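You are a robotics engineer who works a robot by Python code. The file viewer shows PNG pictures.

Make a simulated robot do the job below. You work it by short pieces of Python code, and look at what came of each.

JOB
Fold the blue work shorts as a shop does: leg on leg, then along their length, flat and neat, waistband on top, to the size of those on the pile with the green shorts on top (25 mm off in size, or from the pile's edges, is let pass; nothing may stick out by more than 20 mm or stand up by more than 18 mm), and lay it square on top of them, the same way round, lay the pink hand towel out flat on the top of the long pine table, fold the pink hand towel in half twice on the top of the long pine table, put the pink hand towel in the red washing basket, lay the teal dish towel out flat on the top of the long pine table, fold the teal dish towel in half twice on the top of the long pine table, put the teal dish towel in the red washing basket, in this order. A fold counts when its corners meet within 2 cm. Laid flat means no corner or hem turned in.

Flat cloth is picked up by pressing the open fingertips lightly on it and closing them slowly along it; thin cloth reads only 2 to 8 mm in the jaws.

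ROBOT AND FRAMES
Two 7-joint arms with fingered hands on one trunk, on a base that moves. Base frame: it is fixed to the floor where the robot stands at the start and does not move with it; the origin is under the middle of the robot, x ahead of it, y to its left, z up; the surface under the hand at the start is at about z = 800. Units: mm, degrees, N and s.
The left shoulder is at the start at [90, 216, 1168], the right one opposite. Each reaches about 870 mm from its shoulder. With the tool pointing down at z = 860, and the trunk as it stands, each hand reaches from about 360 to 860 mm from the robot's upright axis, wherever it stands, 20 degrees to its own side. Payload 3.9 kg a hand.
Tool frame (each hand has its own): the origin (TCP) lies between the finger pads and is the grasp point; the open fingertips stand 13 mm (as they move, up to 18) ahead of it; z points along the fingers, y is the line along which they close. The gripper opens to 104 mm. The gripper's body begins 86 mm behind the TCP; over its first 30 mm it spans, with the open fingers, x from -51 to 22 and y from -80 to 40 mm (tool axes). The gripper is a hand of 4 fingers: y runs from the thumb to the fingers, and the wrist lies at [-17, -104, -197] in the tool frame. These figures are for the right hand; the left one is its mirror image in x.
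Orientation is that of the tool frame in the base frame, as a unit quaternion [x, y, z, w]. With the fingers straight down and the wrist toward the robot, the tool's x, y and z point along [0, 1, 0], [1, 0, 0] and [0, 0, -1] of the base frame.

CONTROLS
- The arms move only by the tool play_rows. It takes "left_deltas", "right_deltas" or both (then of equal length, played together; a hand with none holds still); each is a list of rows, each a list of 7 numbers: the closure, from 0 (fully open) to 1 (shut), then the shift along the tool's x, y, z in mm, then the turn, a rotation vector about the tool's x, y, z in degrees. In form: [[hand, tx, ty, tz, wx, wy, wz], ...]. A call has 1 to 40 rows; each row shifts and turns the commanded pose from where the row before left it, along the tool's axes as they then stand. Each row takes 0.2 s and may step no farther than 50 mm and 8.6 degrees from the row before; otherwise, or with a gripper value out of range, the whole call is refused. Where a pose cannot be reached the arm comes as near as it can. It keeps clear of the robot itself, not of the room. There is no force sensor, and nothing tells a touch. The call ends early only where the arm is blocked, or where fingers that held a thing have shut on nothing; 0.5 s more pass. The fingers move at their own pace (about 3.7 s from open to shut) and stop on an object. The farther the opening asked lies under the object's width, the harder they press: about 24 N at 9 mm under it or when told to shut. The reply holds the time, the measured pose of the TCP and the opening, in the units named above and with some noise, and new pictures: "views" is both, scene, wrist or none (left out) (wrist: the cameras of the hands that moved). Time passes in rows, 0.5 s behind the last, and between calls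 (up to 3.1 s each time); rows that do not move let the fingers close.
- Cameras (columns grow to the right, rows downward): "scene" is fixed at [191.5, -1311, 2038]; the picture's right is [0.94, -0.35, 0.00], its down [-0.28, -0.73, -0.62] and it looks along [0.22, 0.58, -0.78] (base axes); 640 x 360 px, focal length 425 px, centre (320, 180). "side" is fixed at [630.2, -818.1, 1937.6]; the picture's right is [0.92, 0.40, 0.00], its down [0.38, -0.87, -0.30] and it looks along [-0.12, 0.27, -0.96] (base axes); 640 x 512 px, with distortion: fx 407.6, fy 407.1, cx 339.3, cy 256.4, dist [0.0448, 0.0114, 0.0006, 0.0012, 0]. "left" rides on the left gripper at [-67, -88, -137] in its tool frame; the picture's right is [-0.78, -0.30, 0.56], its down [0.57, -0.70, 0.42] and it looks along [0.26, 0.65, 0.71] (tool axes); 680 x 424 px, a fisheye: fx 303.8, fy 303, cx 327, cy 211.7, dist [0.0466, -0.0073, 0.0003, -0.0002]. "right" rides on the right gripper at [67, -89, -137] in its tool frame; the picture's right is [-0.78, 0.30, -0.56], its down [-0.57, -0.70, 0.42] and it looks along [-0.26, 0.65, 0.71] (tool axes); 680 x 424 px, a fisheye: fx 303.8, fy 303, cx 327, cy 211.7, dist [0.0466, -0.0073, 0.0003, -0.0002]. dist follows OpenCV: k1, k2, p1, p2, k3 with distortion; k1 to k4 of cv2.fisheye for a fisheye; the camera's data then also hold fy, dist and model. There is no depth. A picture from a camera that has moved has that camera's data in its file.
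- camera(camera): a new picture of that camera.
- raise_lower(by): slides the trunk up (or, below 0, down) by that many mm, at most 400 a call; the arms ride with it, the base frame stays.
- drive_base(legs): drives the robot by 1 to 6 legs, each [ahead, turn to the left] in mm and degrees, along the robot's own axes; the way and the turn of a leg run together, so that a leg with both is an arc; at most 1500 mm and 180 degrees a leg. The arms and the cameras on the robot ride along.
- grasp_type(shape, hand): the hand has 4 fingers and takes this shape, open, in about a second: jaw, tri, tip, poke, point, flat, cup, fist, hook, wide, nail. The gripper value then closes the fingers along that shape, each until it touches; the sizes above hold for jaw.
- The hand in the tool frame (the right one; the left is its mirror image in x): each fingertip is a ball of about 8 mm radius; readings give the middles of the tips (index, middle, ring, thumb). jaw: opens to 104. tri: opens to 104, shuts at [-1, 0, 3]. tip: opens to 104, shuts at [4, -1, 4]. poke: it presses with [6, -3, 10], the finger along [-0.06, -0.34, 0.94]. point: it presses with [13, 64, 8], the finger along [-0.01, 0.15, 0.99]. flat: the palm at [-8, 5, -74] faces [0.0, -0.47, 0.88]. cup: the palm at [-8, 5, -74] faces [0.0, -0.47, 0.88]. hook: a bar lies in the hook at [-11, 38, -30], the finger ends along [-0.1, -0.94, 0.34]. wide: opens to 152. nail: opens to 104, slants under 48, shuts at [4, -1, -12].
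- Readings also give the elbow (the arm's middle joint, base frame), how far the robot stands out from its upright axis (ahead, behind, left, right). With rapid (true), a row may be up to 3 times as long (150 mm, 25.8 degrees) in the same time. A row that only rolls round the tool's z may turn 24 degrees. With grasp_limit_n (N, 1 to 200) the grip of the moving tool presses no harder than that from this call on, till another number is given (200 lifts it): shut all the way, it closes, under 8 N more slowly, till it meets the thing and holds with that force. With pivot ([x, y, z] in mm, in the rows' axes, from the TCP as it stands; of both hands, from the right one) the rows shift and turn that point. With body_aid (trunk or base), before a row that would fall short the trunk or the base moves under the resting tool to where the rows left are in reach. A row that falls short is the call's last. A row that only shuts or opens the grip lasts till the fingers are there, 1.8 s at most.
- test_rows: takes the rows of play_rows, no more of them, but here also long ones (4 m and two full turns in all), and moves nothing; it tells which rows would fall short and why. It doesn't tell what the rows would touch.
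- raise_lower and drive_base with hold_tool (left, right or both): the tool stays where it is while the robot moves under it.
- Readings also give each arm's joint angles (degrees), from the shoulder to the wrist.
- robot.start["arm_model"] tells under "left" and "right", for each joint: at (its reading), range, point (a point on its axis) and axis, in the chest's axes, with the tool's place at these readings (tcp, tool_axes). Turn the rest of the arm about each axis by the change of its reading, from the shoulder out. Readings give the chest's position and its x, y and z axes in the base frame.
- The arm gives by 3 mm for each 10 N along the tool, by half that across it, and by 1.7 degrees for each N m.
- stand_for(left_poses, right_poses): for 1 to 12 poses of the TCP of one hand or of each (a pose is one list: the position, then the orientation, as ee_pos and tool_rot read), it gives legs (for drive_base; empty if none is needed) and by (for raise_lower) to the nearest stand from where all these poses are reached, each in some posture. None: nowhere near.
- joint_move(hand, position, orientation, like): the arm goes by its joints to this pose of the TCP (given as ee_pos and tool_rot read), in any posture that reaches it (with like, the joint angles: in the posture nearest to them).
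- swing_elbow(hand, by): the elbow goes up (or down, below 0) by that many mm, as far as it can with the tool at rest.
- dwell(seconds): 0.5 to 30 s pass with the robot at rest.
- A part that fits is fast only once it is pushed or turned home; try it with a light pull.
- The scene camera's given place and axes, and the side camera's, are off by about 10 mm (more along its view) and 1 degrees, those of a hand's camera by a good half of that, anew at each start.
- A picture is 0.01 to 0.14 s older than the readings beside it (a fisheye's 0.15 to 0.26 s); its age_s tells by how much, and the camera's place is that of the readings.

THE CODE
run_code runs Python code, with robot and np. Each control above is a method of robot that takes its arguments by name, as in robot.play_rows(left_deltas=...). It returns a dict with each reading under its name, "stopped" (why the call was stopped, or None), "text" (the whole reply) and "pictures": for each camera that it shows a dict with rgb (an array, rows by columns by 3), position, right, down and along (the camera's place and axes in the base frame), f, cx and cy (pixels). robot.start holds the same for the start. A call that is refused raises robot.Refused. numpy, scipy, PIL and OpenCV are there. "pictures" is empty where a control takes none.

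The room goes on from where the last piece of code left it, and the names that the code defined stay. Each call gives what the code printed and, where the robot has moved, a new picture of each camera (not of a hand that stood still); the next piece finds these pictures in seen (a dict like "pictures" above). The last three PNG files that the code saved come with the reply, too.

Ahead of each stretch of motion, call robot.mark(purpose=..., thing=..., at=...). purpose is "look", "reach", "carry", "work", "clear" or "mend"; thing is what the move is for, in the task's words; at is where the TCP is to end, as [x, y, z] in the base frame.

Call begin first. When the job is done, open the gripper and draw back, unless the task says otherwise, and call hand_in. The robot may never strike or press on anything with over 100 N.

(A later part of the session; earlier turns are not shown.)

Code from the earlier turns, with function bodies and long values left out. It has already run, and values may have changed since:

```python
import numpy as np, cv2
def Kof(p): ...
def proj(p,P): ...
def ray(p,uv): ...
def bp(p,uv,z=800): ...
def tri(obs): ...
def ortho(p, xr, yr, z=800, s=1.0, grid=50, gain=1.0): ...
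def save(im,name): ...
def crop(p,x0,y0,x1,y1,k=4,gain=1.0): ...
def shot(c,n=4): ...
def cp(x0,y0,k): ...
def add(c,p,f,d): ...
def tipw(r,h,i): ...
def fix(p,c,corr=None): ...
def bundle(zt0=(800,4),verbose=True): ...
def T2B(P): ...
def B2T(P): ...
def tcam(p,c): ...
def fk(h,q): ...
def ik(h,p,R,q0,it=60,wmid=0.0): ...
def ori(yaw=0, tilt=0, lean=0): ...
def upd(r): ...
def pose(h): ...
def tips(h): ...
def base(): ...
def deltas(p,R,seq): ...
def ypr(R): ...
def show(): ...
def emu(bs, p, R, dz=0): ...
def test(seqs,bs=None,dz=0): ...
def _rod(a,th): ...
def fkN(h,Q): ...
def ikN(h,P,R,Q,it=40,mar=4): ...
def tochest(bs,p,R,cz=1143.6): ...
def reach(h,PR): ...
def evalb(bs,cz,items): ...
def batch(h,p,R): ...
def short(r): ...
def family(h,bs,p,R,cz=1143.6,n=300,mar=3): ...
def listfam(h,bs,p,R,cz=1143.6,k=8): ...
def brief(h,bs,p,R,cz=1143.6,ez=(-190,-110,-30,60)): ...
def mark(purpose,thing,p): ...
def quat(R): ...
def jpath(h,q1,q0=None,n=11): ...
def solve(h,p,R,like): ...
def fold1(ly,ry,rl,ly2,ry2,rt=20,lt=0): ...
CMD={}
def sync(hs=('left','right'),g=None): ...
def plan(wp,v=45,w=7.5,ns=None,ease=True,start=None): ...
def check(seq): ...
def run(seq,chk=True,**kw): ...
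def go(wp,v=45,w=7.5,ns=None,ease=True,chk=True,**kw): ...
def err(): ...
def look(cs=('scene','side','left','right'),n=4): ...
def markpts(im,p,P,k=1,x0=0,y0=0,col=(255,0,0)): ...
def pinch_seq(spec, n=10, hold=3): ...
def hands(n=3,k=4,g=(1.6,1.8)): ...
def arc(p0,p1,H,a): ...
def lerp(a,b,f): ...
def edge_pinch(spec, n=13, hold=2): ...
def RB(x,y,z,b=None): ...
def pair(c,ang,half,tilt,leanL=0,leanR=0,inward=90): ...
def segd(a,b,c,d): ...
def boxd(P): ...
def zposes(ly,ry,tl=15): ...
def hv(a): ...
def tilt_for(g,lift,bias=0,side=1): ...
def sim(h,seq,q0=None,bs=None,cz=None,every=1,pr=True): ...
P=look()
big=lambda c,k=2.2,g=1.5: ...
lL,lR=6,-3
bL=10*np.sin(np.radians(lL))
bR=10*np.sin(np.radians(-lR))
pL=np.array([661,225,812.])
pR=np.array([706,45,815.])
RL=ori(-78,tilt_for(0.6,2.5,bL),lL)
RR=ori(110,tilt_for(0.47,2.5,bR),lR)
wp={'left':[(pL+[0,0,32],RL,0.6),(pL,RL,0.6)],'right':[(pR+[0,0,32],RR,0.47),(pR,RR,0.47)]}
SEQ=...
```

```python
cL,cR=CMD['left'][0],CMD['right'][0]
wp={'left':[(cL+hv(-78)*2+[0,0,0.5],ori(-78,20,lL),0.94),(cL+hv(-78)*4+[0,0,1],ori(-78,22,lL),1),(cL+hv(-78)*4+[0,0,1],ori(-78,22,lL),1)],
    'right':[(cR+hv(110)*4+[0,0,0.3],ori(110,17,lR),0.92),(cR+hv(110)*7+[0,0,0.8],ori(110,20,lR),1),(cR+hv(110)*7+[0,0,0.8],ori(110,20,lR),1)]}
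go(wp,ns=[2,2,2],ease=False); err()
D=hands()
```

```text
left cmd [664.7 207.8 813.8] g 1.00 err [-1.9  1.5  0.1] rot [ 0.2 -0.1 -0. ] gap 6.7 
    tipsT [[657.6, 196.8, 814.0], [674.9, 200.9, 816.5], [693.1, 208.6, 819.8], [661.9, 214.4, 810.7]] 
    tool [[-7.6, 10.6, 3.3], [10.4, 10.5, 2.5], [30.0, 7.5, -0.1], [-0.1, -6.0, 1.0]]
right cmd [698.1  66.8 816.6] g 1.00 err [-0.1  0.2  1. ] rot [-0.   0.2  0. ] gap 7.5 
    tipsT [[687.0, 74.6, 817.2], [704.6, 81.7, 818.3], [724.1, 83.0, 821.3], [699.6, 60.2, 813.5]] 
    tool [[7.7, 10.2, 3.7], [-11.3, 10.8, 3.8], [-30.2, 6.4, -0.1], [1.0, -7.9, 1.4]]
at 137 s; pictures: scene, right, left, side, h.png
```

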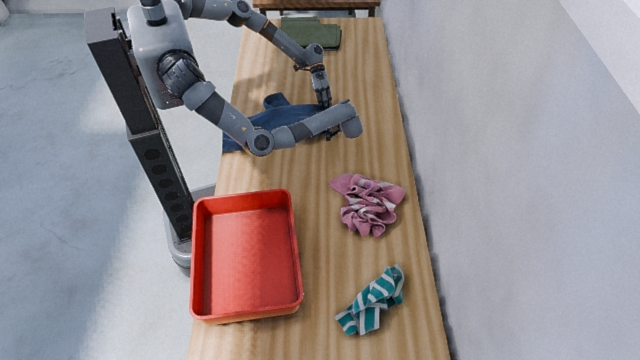

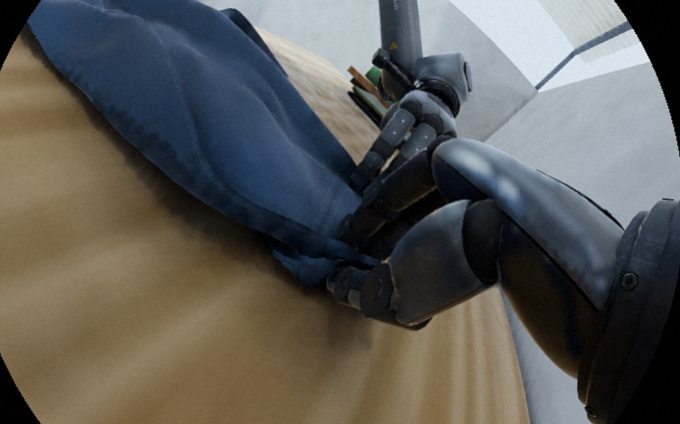

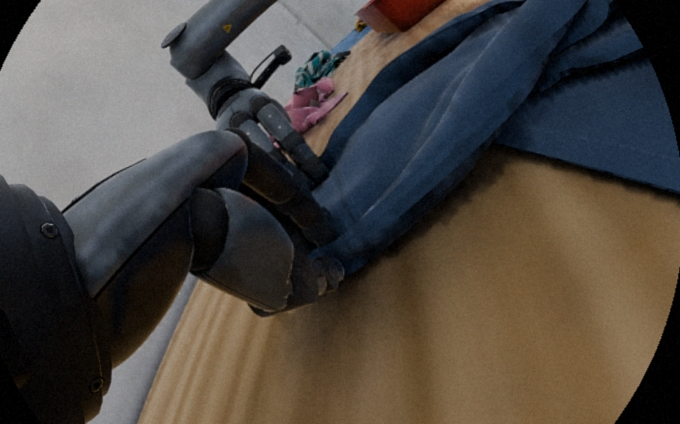

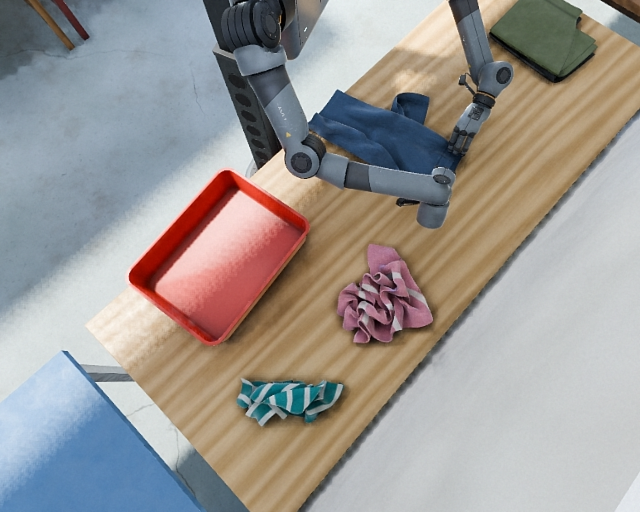

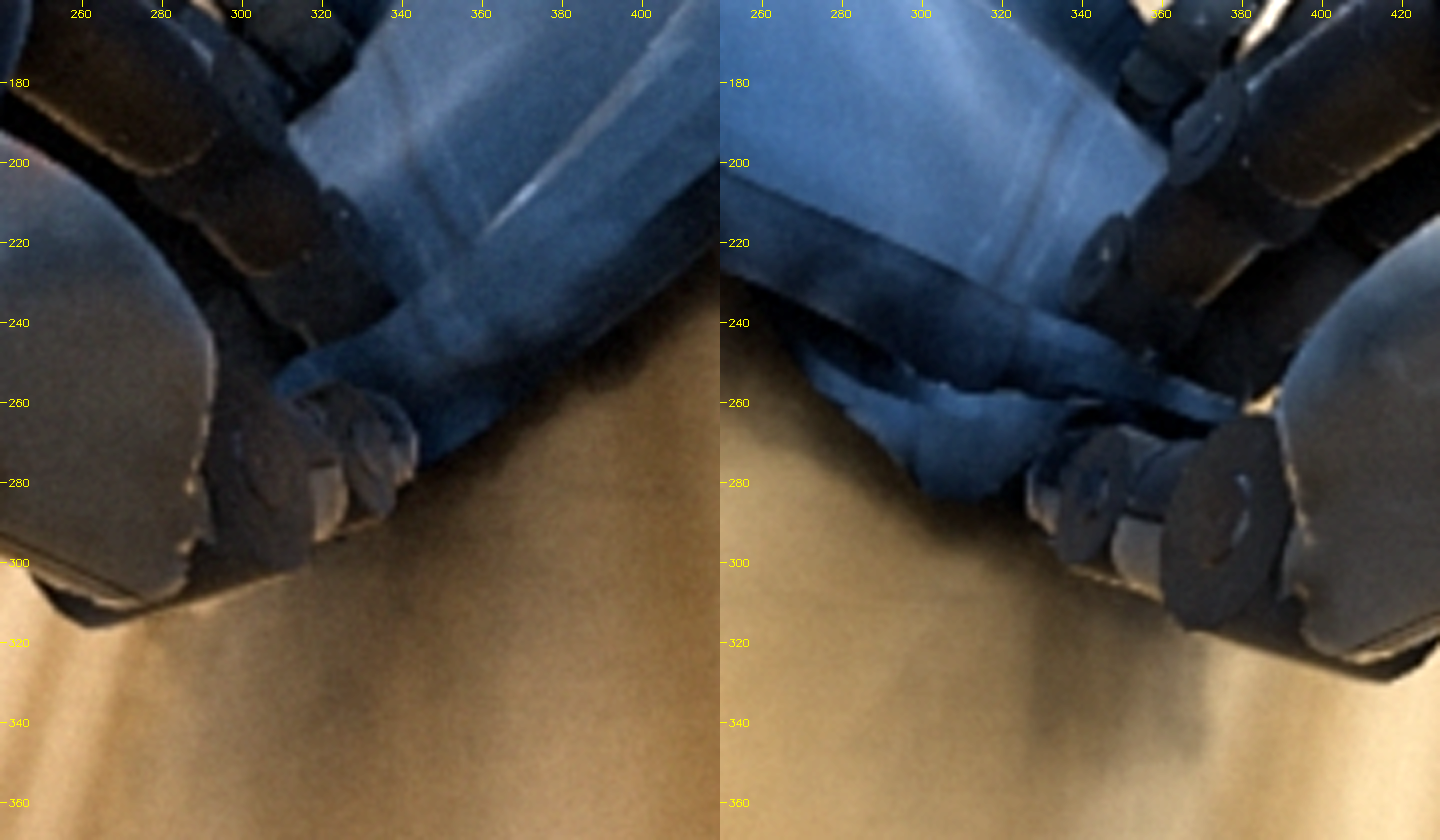

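```python
mark('mend','blue work shorts',(680,62,900))
a,b=pair((665,134,900),14,74,20,10,-10)
go({'left':[a],'right':[b]},v=25); err()
P=look()
save(big('left'),'b.png'); save(big('right'),'c.png')
```

```text
left cmd [647.1 205.8 900. ] g 1.00 err [-0.8  0.9 -0.7] rot [-0.3 -0.4  0.1] gap 6.1 
    tipsT [[640.7, 194.3, 898.6], [659.6, 199.1, 901.7], [676.2, 206.8, 907.0], [645.4, 211.9, 896.3]] 
    tool [[-8.3, 10.3, 3.0], [11.4, 10.0, 3.2], [30.0, 7.5, -0.1], [-0.1, -6.0, 1.0]]
right cmd [682.9  62.2 900. ] g 1.00 err [-0.1  0.7 -0.1] rot [-0.   0.1 -0.1] gap 3.5 
    tipsT [[672.1, 72.7, 897.6], [691.3, 75.7, 901.6], [710.2, 73.1, 906.7], [684.4, 55.3, 895.4]] 
    tool [[8.2, 11.0, 5.0], [-11.5, 9.6, 3.8], [-29.8, 3.6, -0.5], [1.0, -8.8, 1.5]]
at 139 s; pictures: scene, right, left, side, b.png, c.png
```

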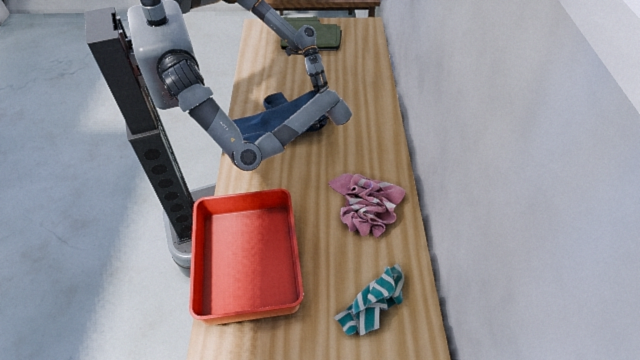

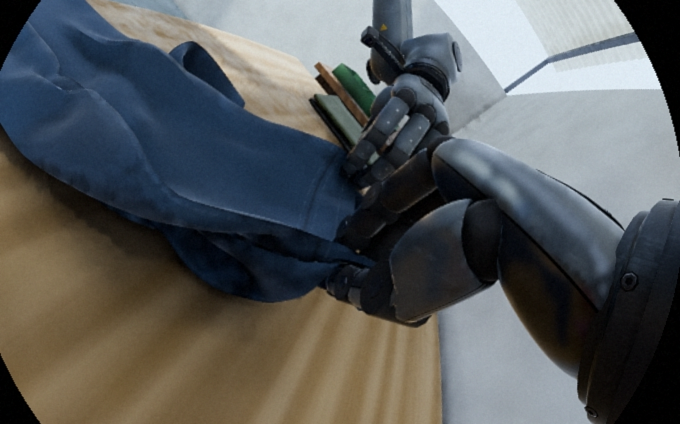

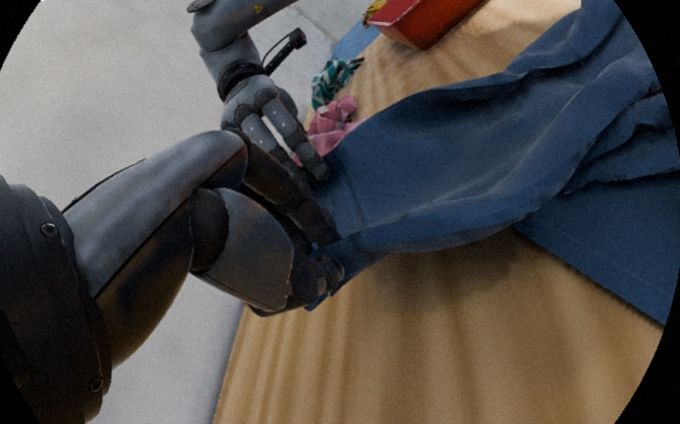

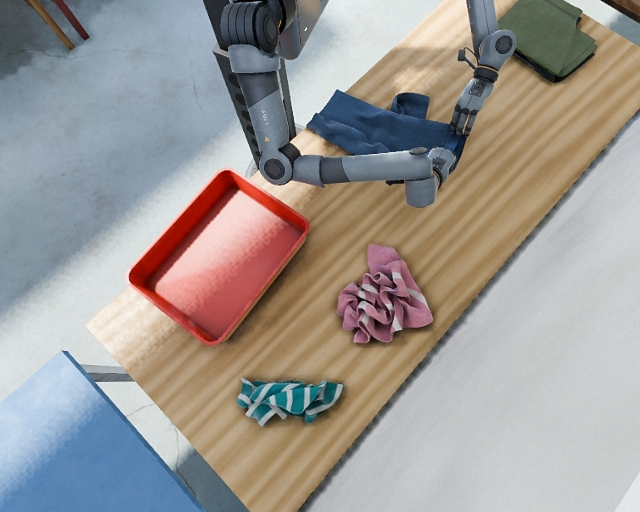

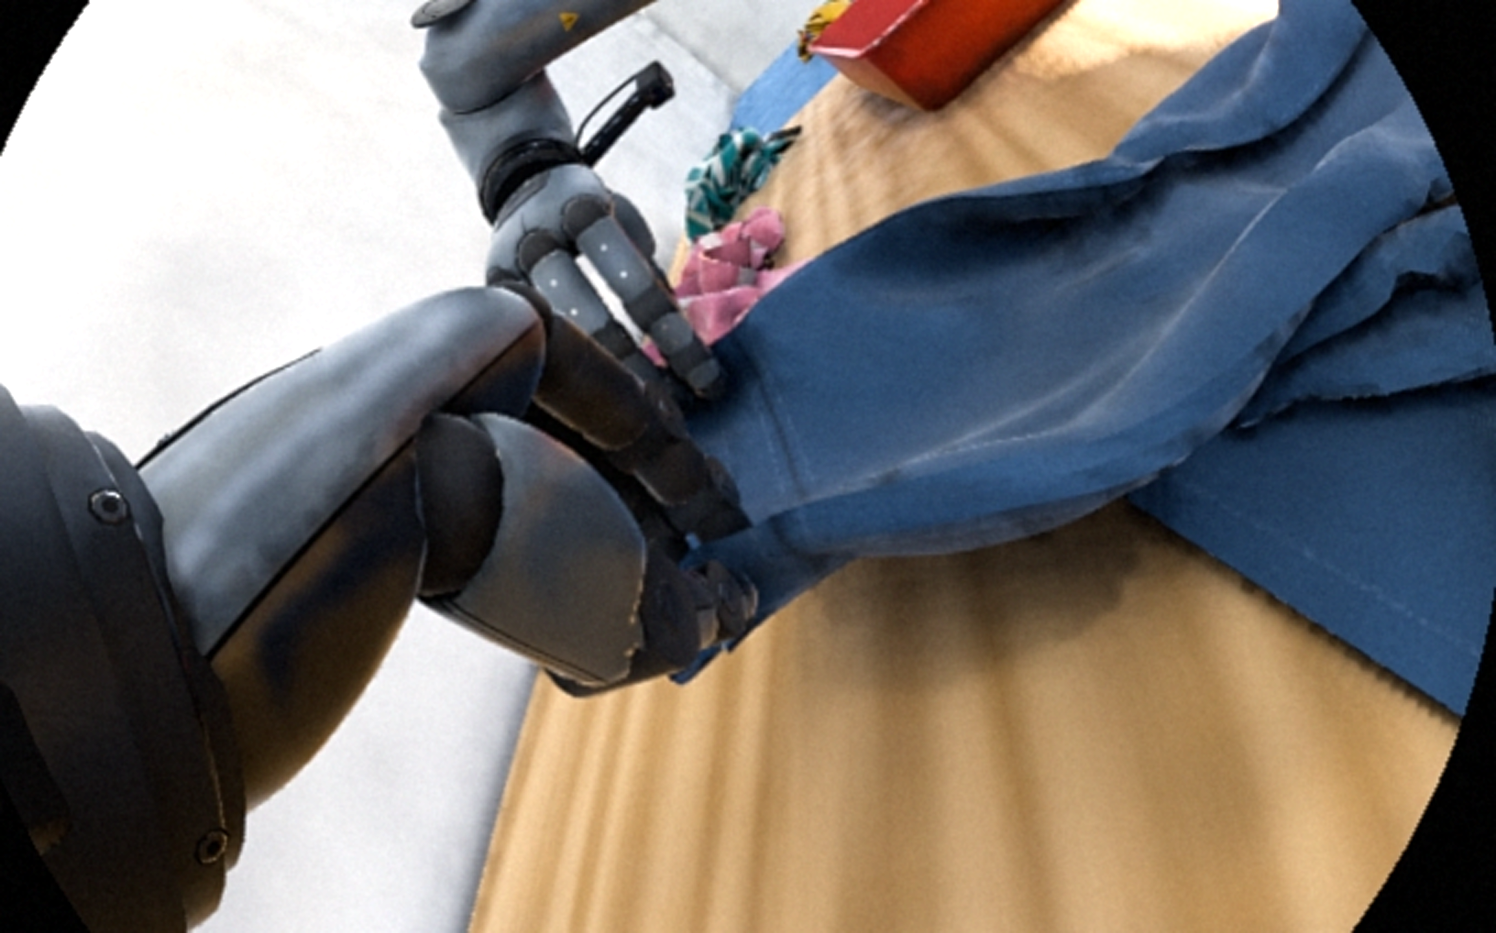

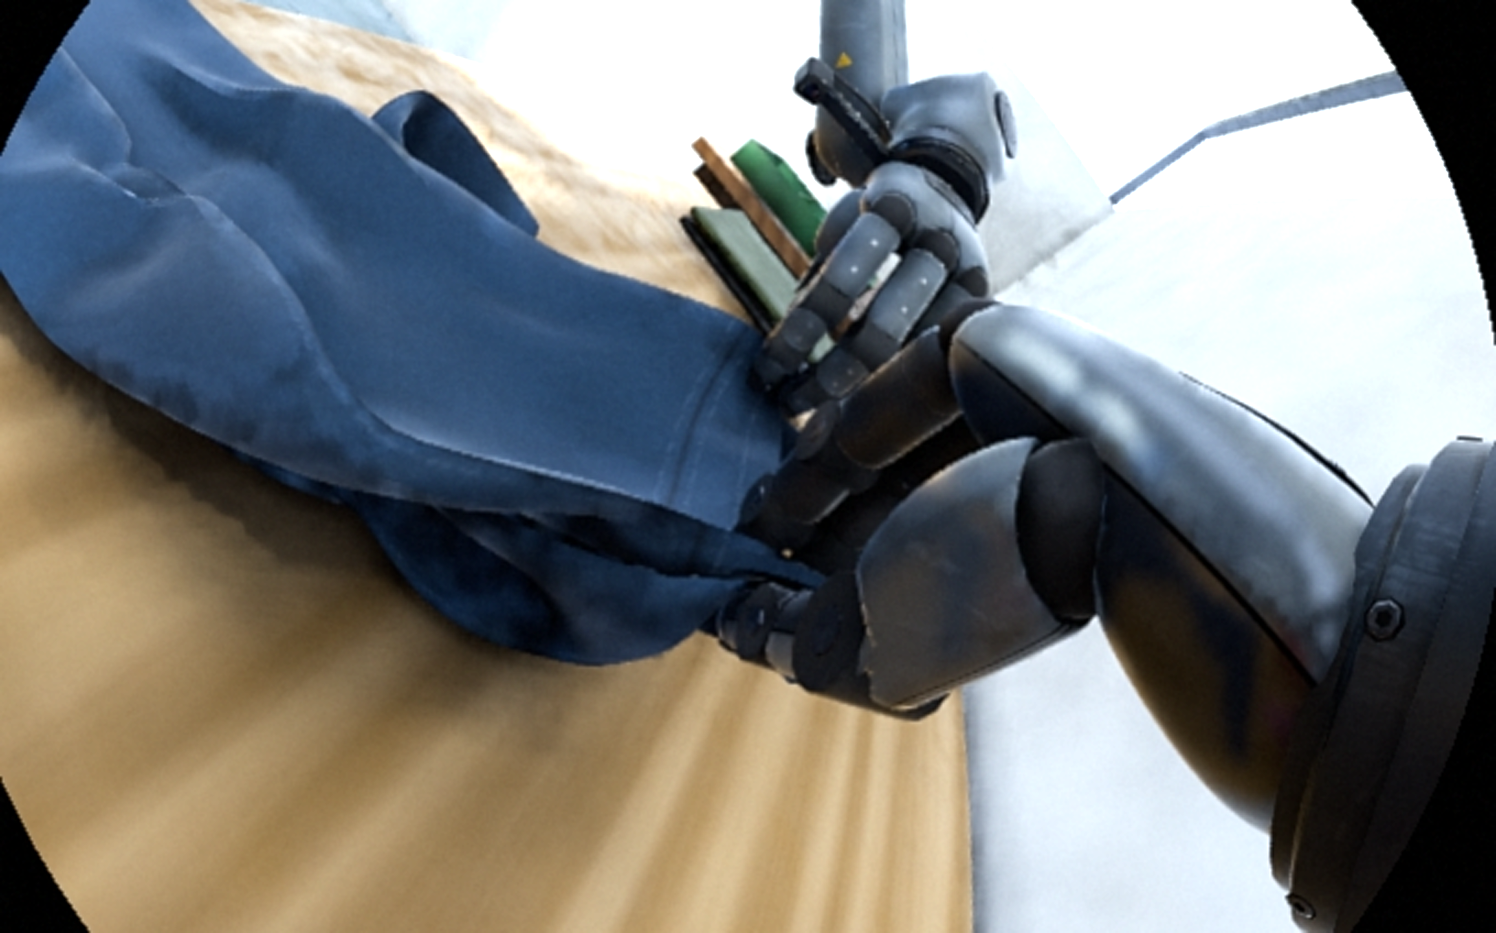

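```python
save(np.hstack([crop(P['left'],260,170,420,330,5,2.4),crop(P['right'],250,170,410,330,5,2.6)]),'a.png')
save(np.hstack([crop(P['side'],370,70,510,220,6,1.6),crop(P['scene'],250,50,370,170,7,1.6)[:840].repeat(1,0)[:900] if False else cv2.resize(crop(P['scene'],250,50,370,170,7,1.6),(900,900))]),'b.png')
```

```text
at 139 s; pictures: a.png, b.png
```

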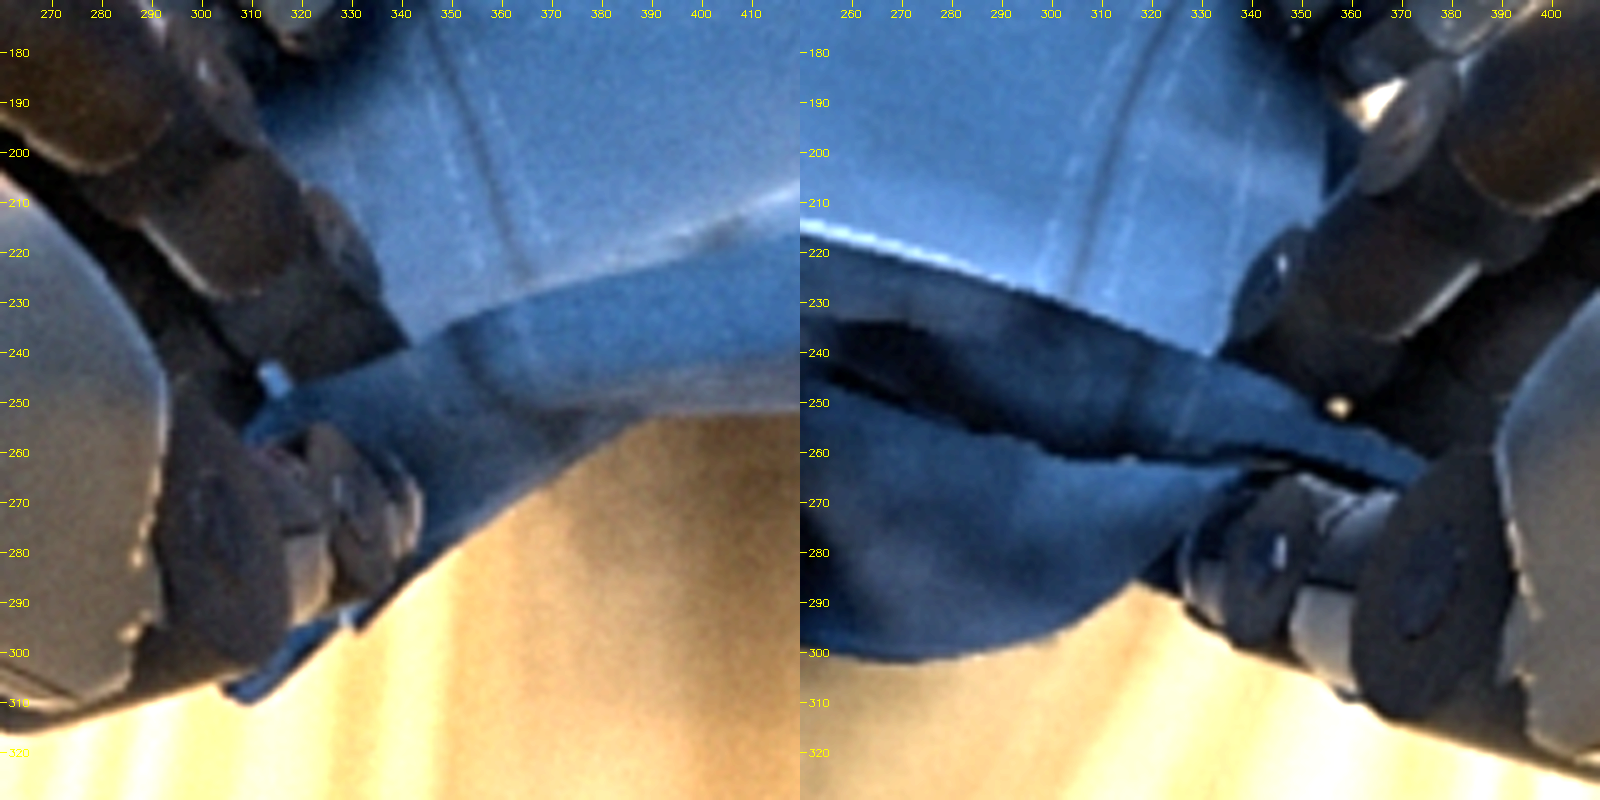

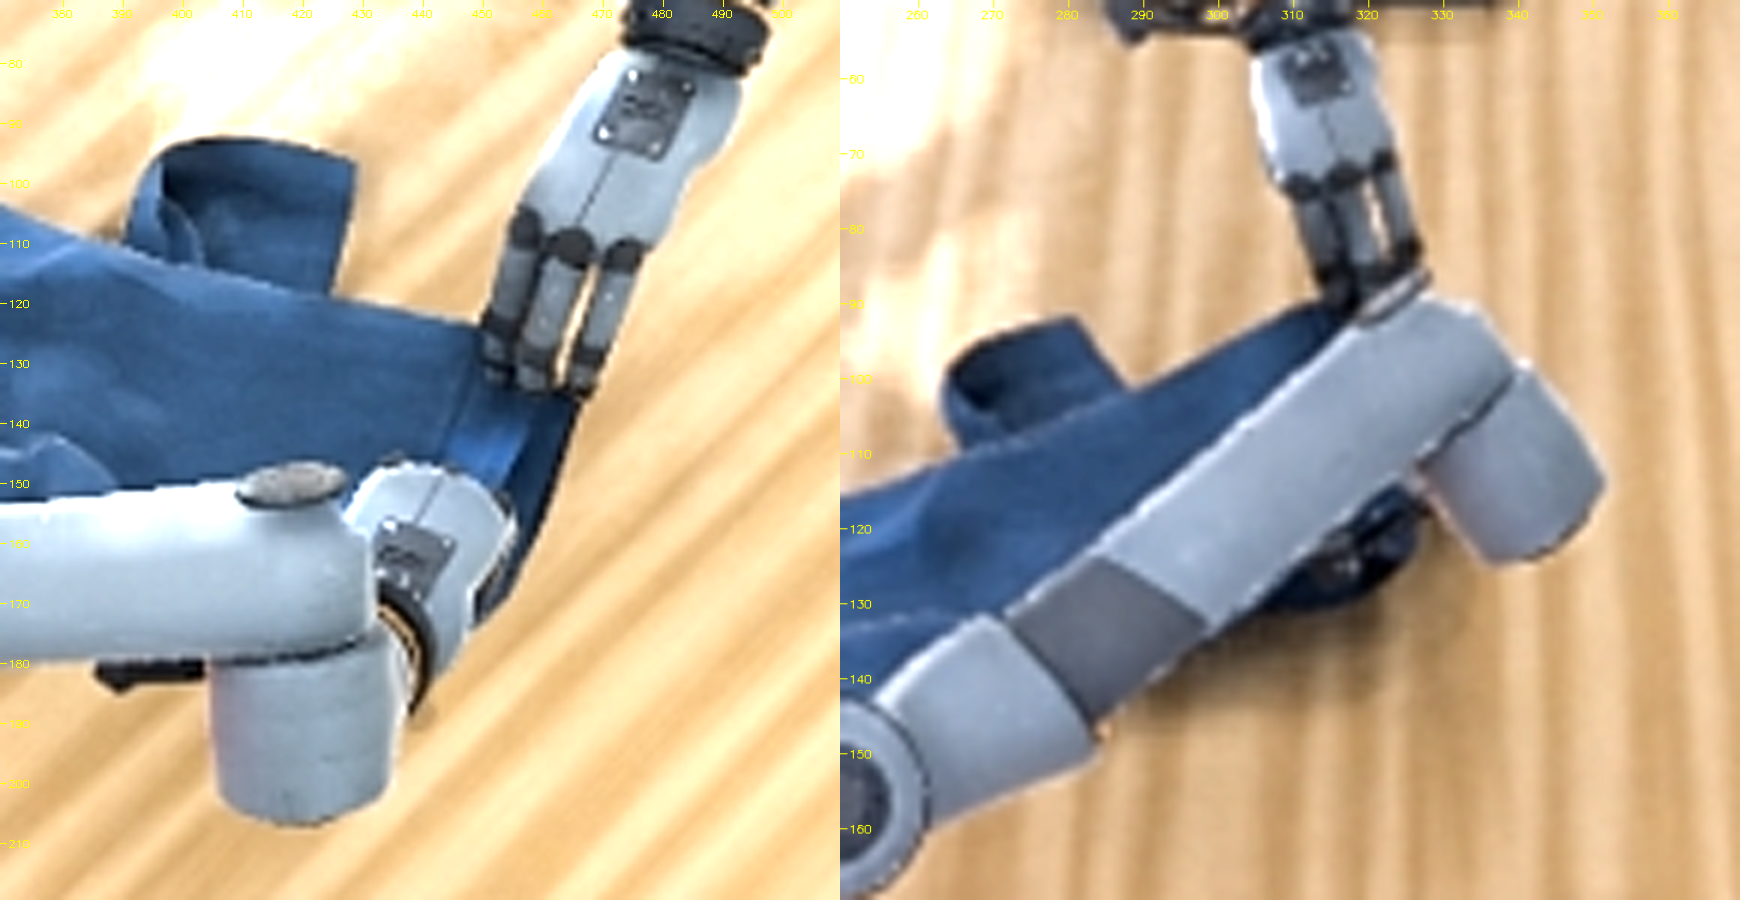

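```python
def pairs(L):
    W=[pair(*a) for a in L]; return {'left':[w[0] for w in W],'right':[w[1] for w in W]}
wp=pairs([((600,145,1030),15,74,20,22,-22),((565,175,1180),18,74,20,35,-35),((560,195,1315),19,74,20,45,-45)])
s=plan(wp,v=32); 
for h in s: sim(h,s[h],every=3)
print(check(s))
```

```text
0 [641. 206. 909.] e 0.0 [73, 47, -101, 79, -7, 35, 61] el [ 299.  486. 1203.] wr [ 590.  364. 1059.] box 445.0
3 [600. 212. 984.] e 0.0 [77, 63, -99, 100, -12, 26, 63] el [ 248.  527. 1252.] wr [ 529.  364. 1131.] box 390.0
6 [ 567.  223. 1070.] e 0.0 [84, 77, -98, 115, -16, 23, 67] el [ 191.  546. 1300.] wr [ 475.  368. 1212.] box 344.0
9 [ 545.  242. 1159.] e 0.0 [93, 90, -97, 124, -20, 24, 73] el [ 132.  548. 1336.] wr [ 430.  379. 1293.] box 312.0
12 [ 538.  256. 1250.] e 0.0 [103, 97, -94, 123, -22, 29, 80] el [  98.  542. 1355.] wr [ 406.  387. 1375.] box 299.0
15 [ 536.  265. 1315.] e 0.0 [109, 98, -91, 120, -24, 34, 84] el [  89.  538. 1365.] wr [ 394.  391. 1432.] box 304.0
0 [677.  62. 909.] e 0.0 [17, 38, -10, 100, 90, -74, -70] el [ 400. -272. 1024.] wr [ 706. -101. 1059.] box 450.0
3 [636.  68. 984.] e 0.0 [11, 42, -6, 119, 89, -72, -62] el [ 379. -300. 1027.] wr [ 649.  -99. 1131.] box 394.0
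6 [ 608.   80. 1070.] e 0.0 [13, 44, -1, 131, 88, -73, -55] el [ 386. -308. 1038.] wr [ 606.  -92. 1211.] box 349.0
9 [ 590.  101. 1159.] e 0.0 [22, 46, 2, 137, 89, -74, -47] el [ 423. -296. 1061.] wr [ 575.  -78. 1293.] box 317.0
12 [ 585.  116. 1250.] e 0.0 [35, 47, 3, 136, 90, -76, -42] el [ 471. -275. 1103.] wr [ 559.  -67. 1375.] box 301.0
15 [ 584.  125. 1315.] e 0.0 [46, 49, 2, 132, 92, -78, -40] el [ 499. -257. 1142.] wr [ 550.  -62. 1432.] box 304.0
None
at 139 s; pictures: scene, side
```

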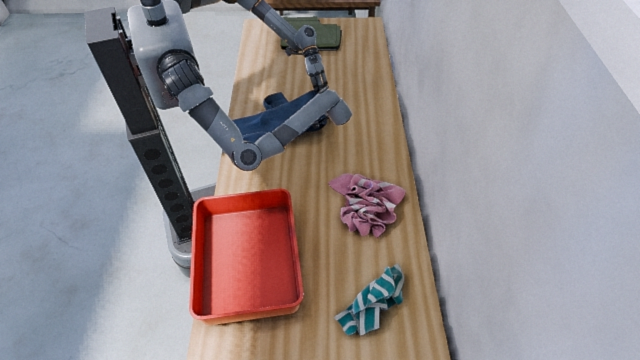

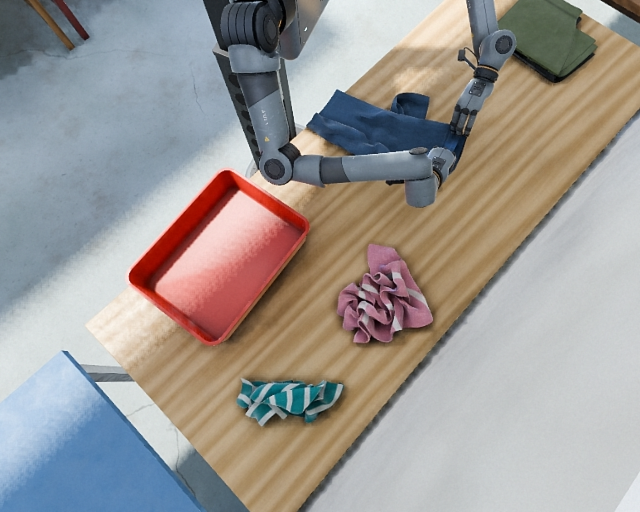

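```python
mark('mend','blue work shorts',(584,125,1315))
run(s,grasp_limit_n=19); err(); show()
P=look()
save(big('left'),'b.png'); save(big('right'),'c.png')
save(np.hstack([crop(P['side'],330,0,530,220,4,1.4),cv2.resize(crop(P['scene'],200,0,360,176,5,1.4),(800,880))]),'a.png')
```

```text
left cmd [ 535.9  265.  1315. ] g 1.00 err [-0.2  1.8 -0.7] rot [-0.4  0.   0. ] gap 3.2 
    tipsT [[535.0, 254.8, 1308.1], [546.4, 259.4, 1322.7], [555.9, 268.9, 1336.5], [536.3, 271.0, 1313.6]] 
    tool [[-7.6, 10.0, 5.0], [11.4, 10.0, 3.2], [29.7, 4.9, 0.0], [0.9, -4.2, 0.5]]
right cmd [ 584.1  125.  1315. ] g 1.00 err [-0.9  2.1 -0.3] rot [-0.1  0.2 -0.2] gap 3.2 
    tipsT [[573.4, 136.0, 1309.8], [587.7, 139.7, 1322.6], [600.9, 136.8, 1336.9], [587.2, 123.6, 1311.9]] 
    tool [[7.9, 11.2, 3.0], [-11.5, 9.6, 3.8], [-29.8, 3.6, -0.5], [0.2, -5.7, 2.0]]
t 142.6 stopped None base [96.  35.6 19.4] chest z 1233.5
left [ 535.7  266.8 1314.3] ypr [-71.1  20.3  45. ] gap 3.2 q [109.0, 98.0, -92.0, 119.0, -22.0, 34.0, 82.0] elb [  85.  535. 1365.]
   tips [[-7.6, 10.0, 5.0], [11.4, 10.0, 3.2], [29.7, 4.9, 0.0], [0.9, -4.2, 0.5]]
right [ 583.2  127.2 1314.7] ypr [109.4  19.8 -44.8] gap 3.2 q [47.0, 49.0, 1.0, 132.0, 92.0, -77.0, -40.0] elb [ 498. -260. 1146.]
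   tips [[7.9, 11.2, 3.0], [-11.5, 9.6, 3.8], [-29.8, 3.6, -0.5], [0.2, -5.7, 2.0]]
at 150 s; pictures: scene, right, left, side, b.png, c.png, a.png
```

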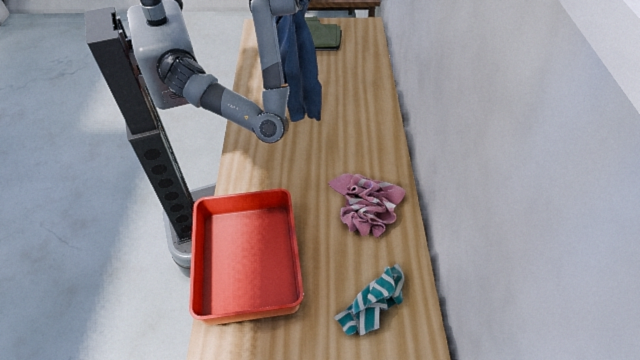

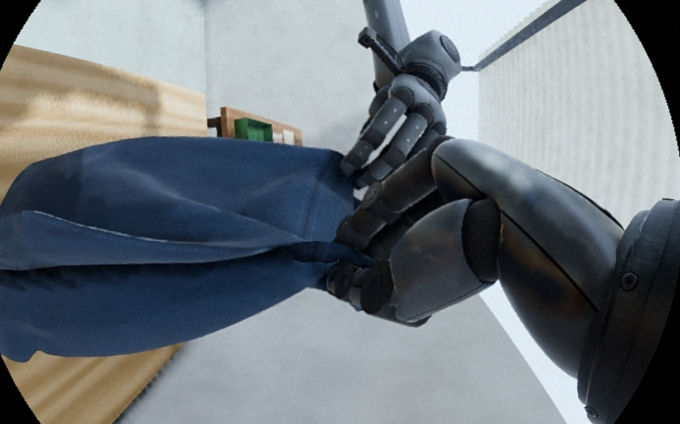

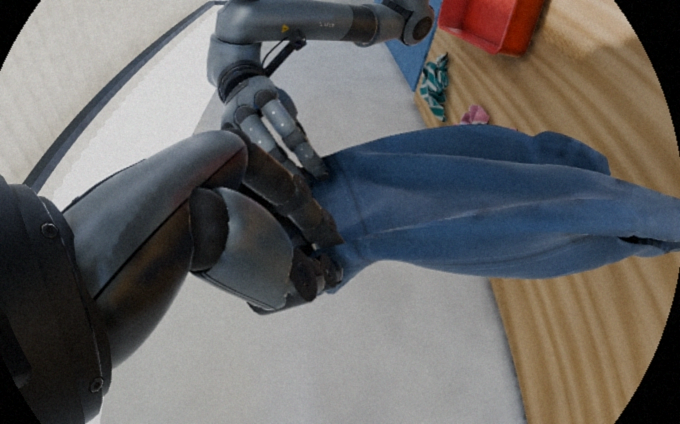

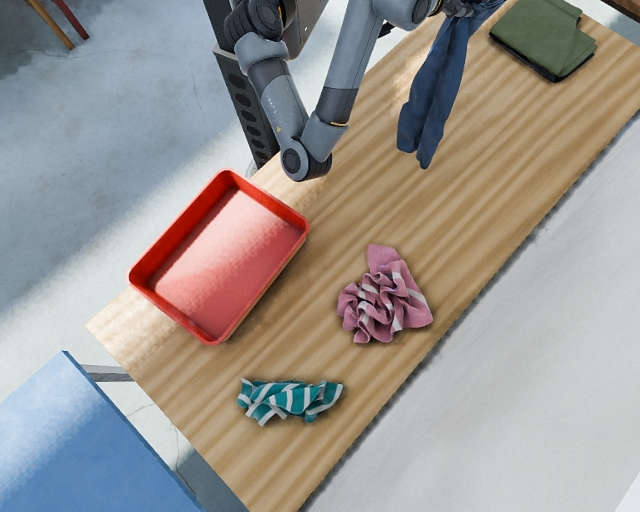

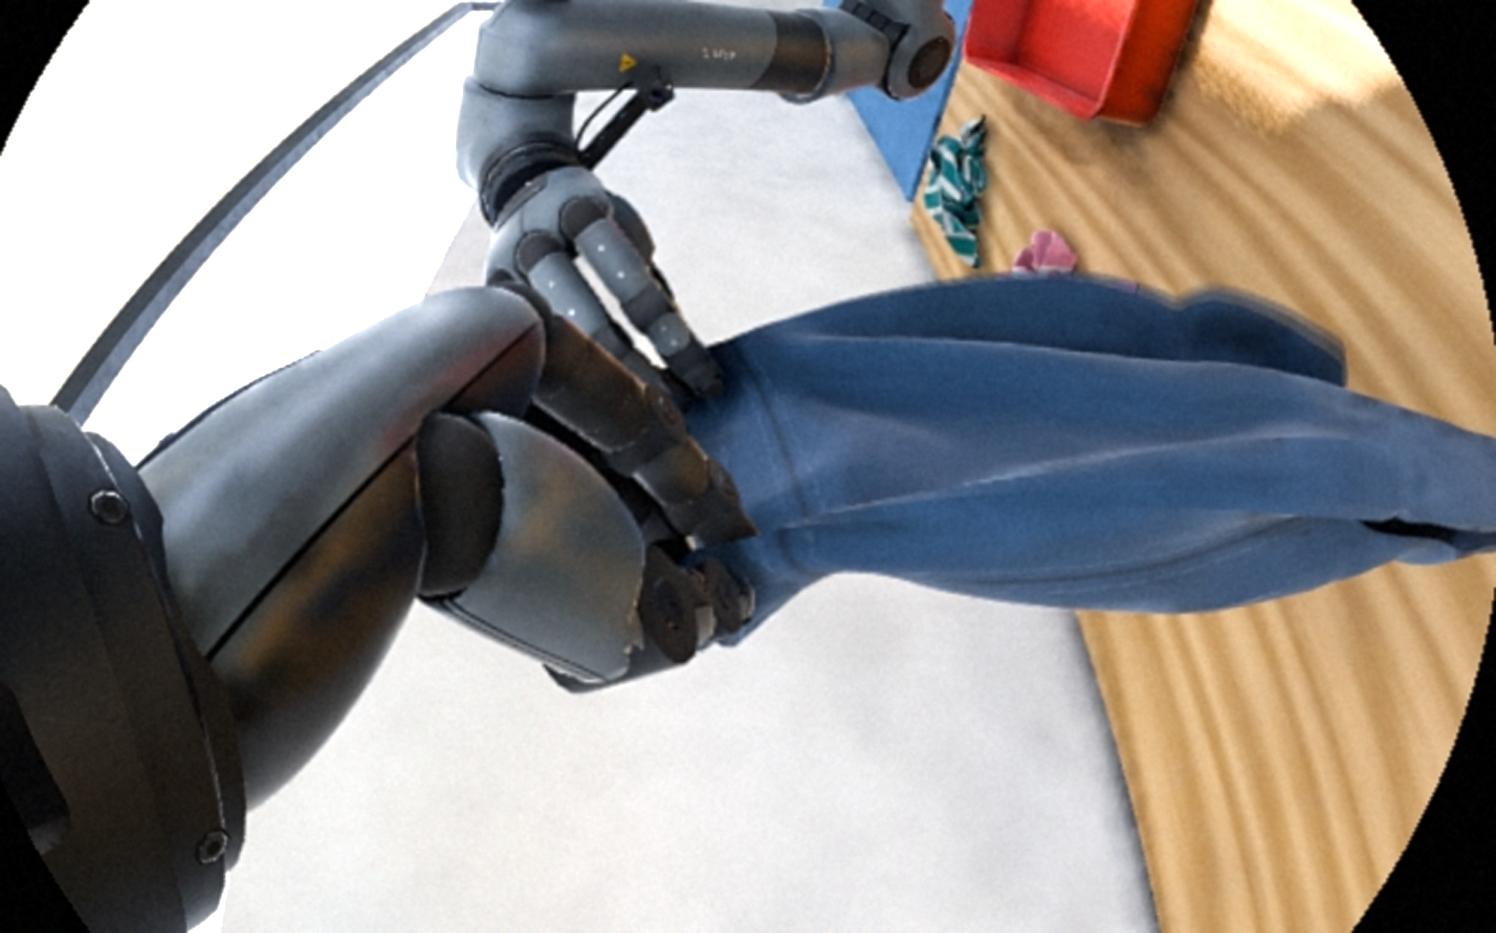

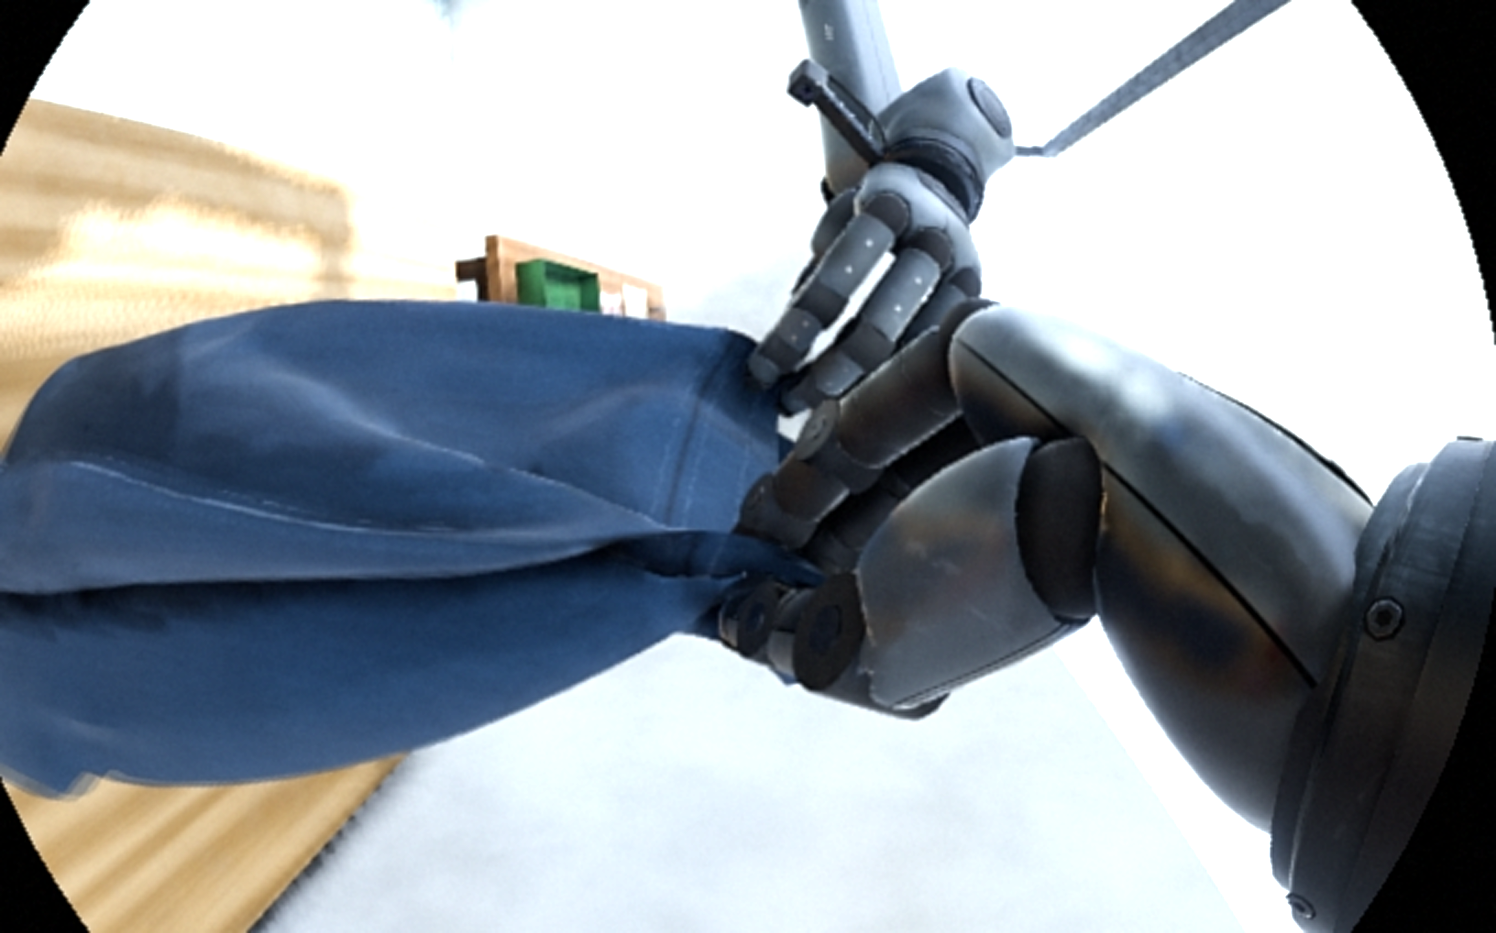

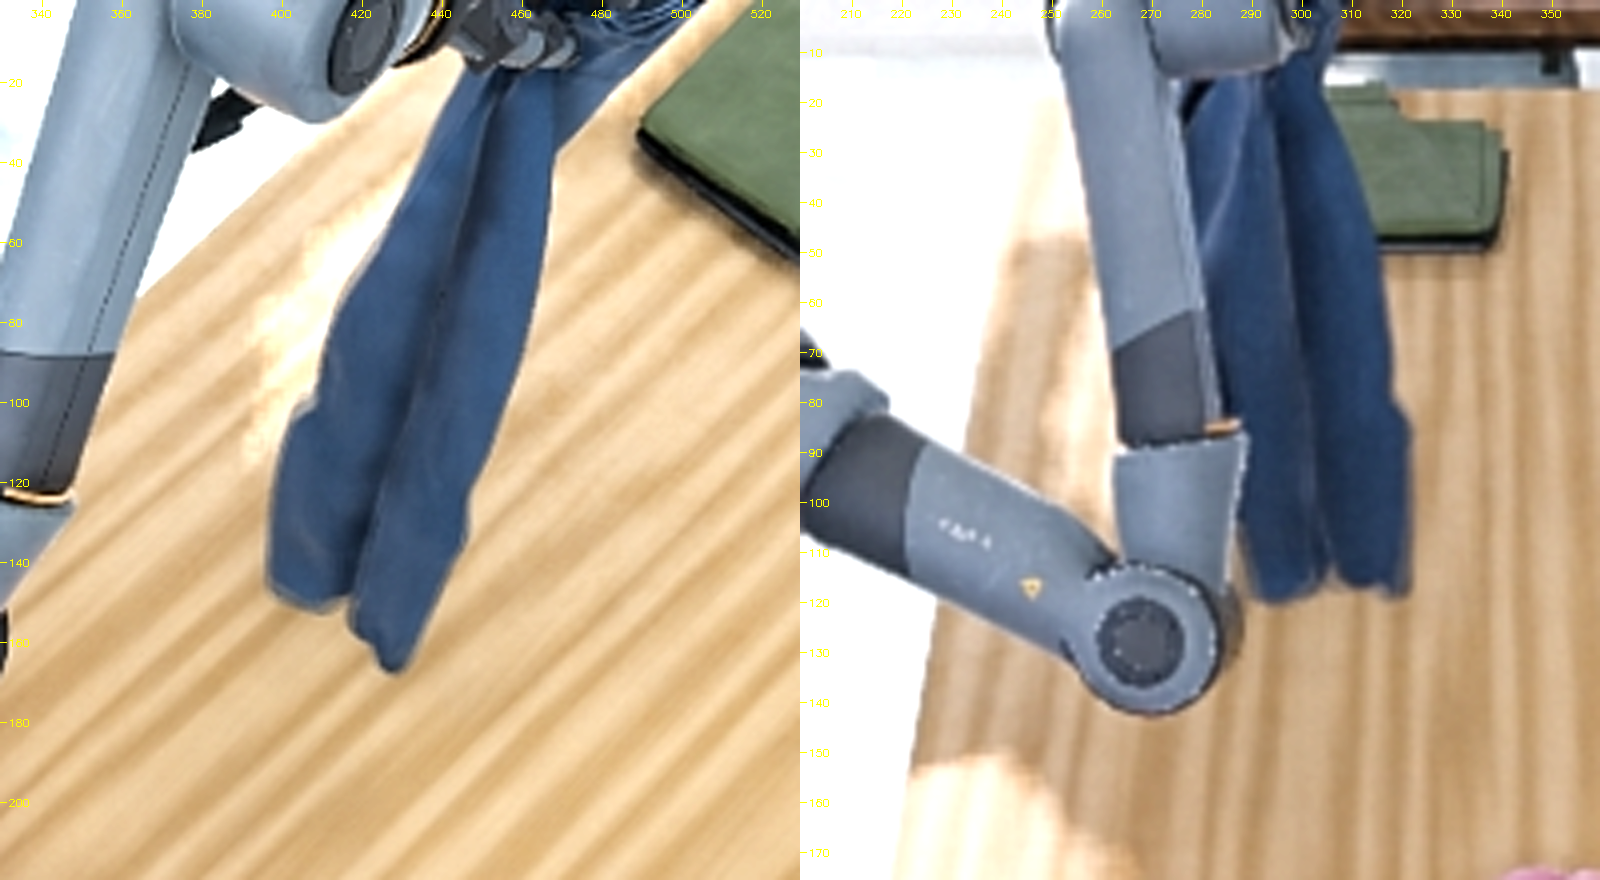

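```python
P=look(); show()
save(np.hstack([crop(P['side'],370,0,520,180,5,1.5),cv2.resize(crop(P['scene'],250,0,350,130,7,1.5),(692,900))]),'a.png')
save(np.vstack([big('left',1.7,1.6),big('right',1.7,1.4)]),'b.png')
print(P['side']['position'],P['scene']['position'])
```

```text
t 142.6 stopped None base [96.  35.6 19.4] chest z 1233.5
left [ 535.7  266.8 1314.3] ypr [-71.1  20.3  45. ] gap 3.2 q [109.0, 98.0, -92.0, 119.0, -22.0, 34.0, 82.0] elb [  85.  535. 1365.]
   tips [[-7.6, 10.0, 5.0], [11.4, 10.0, 3.2], [29.7, 4.9, 0.0], [0.9, -4.2, 0.5]]
right [ 583.2  127.2 1314.7] ypr [109.4  19.8 -44.8] gap 3.2 q [47.0, 49.0, 1.0, 132.0, 92.0, -77.0, -40.0] elb [ 498. -260. 1146.]
   tips [[7.9, 11.2, 3.0], [-11.5, 9.6, 3.8], [-29.8, 3.6, -0.5], [0.2, -5.7, 2.0]]
[ 870.1 -554.9 1952.9] [  620.9 -1191.3  2054.6]
at 150 s; pictures: a.png, b.png
```

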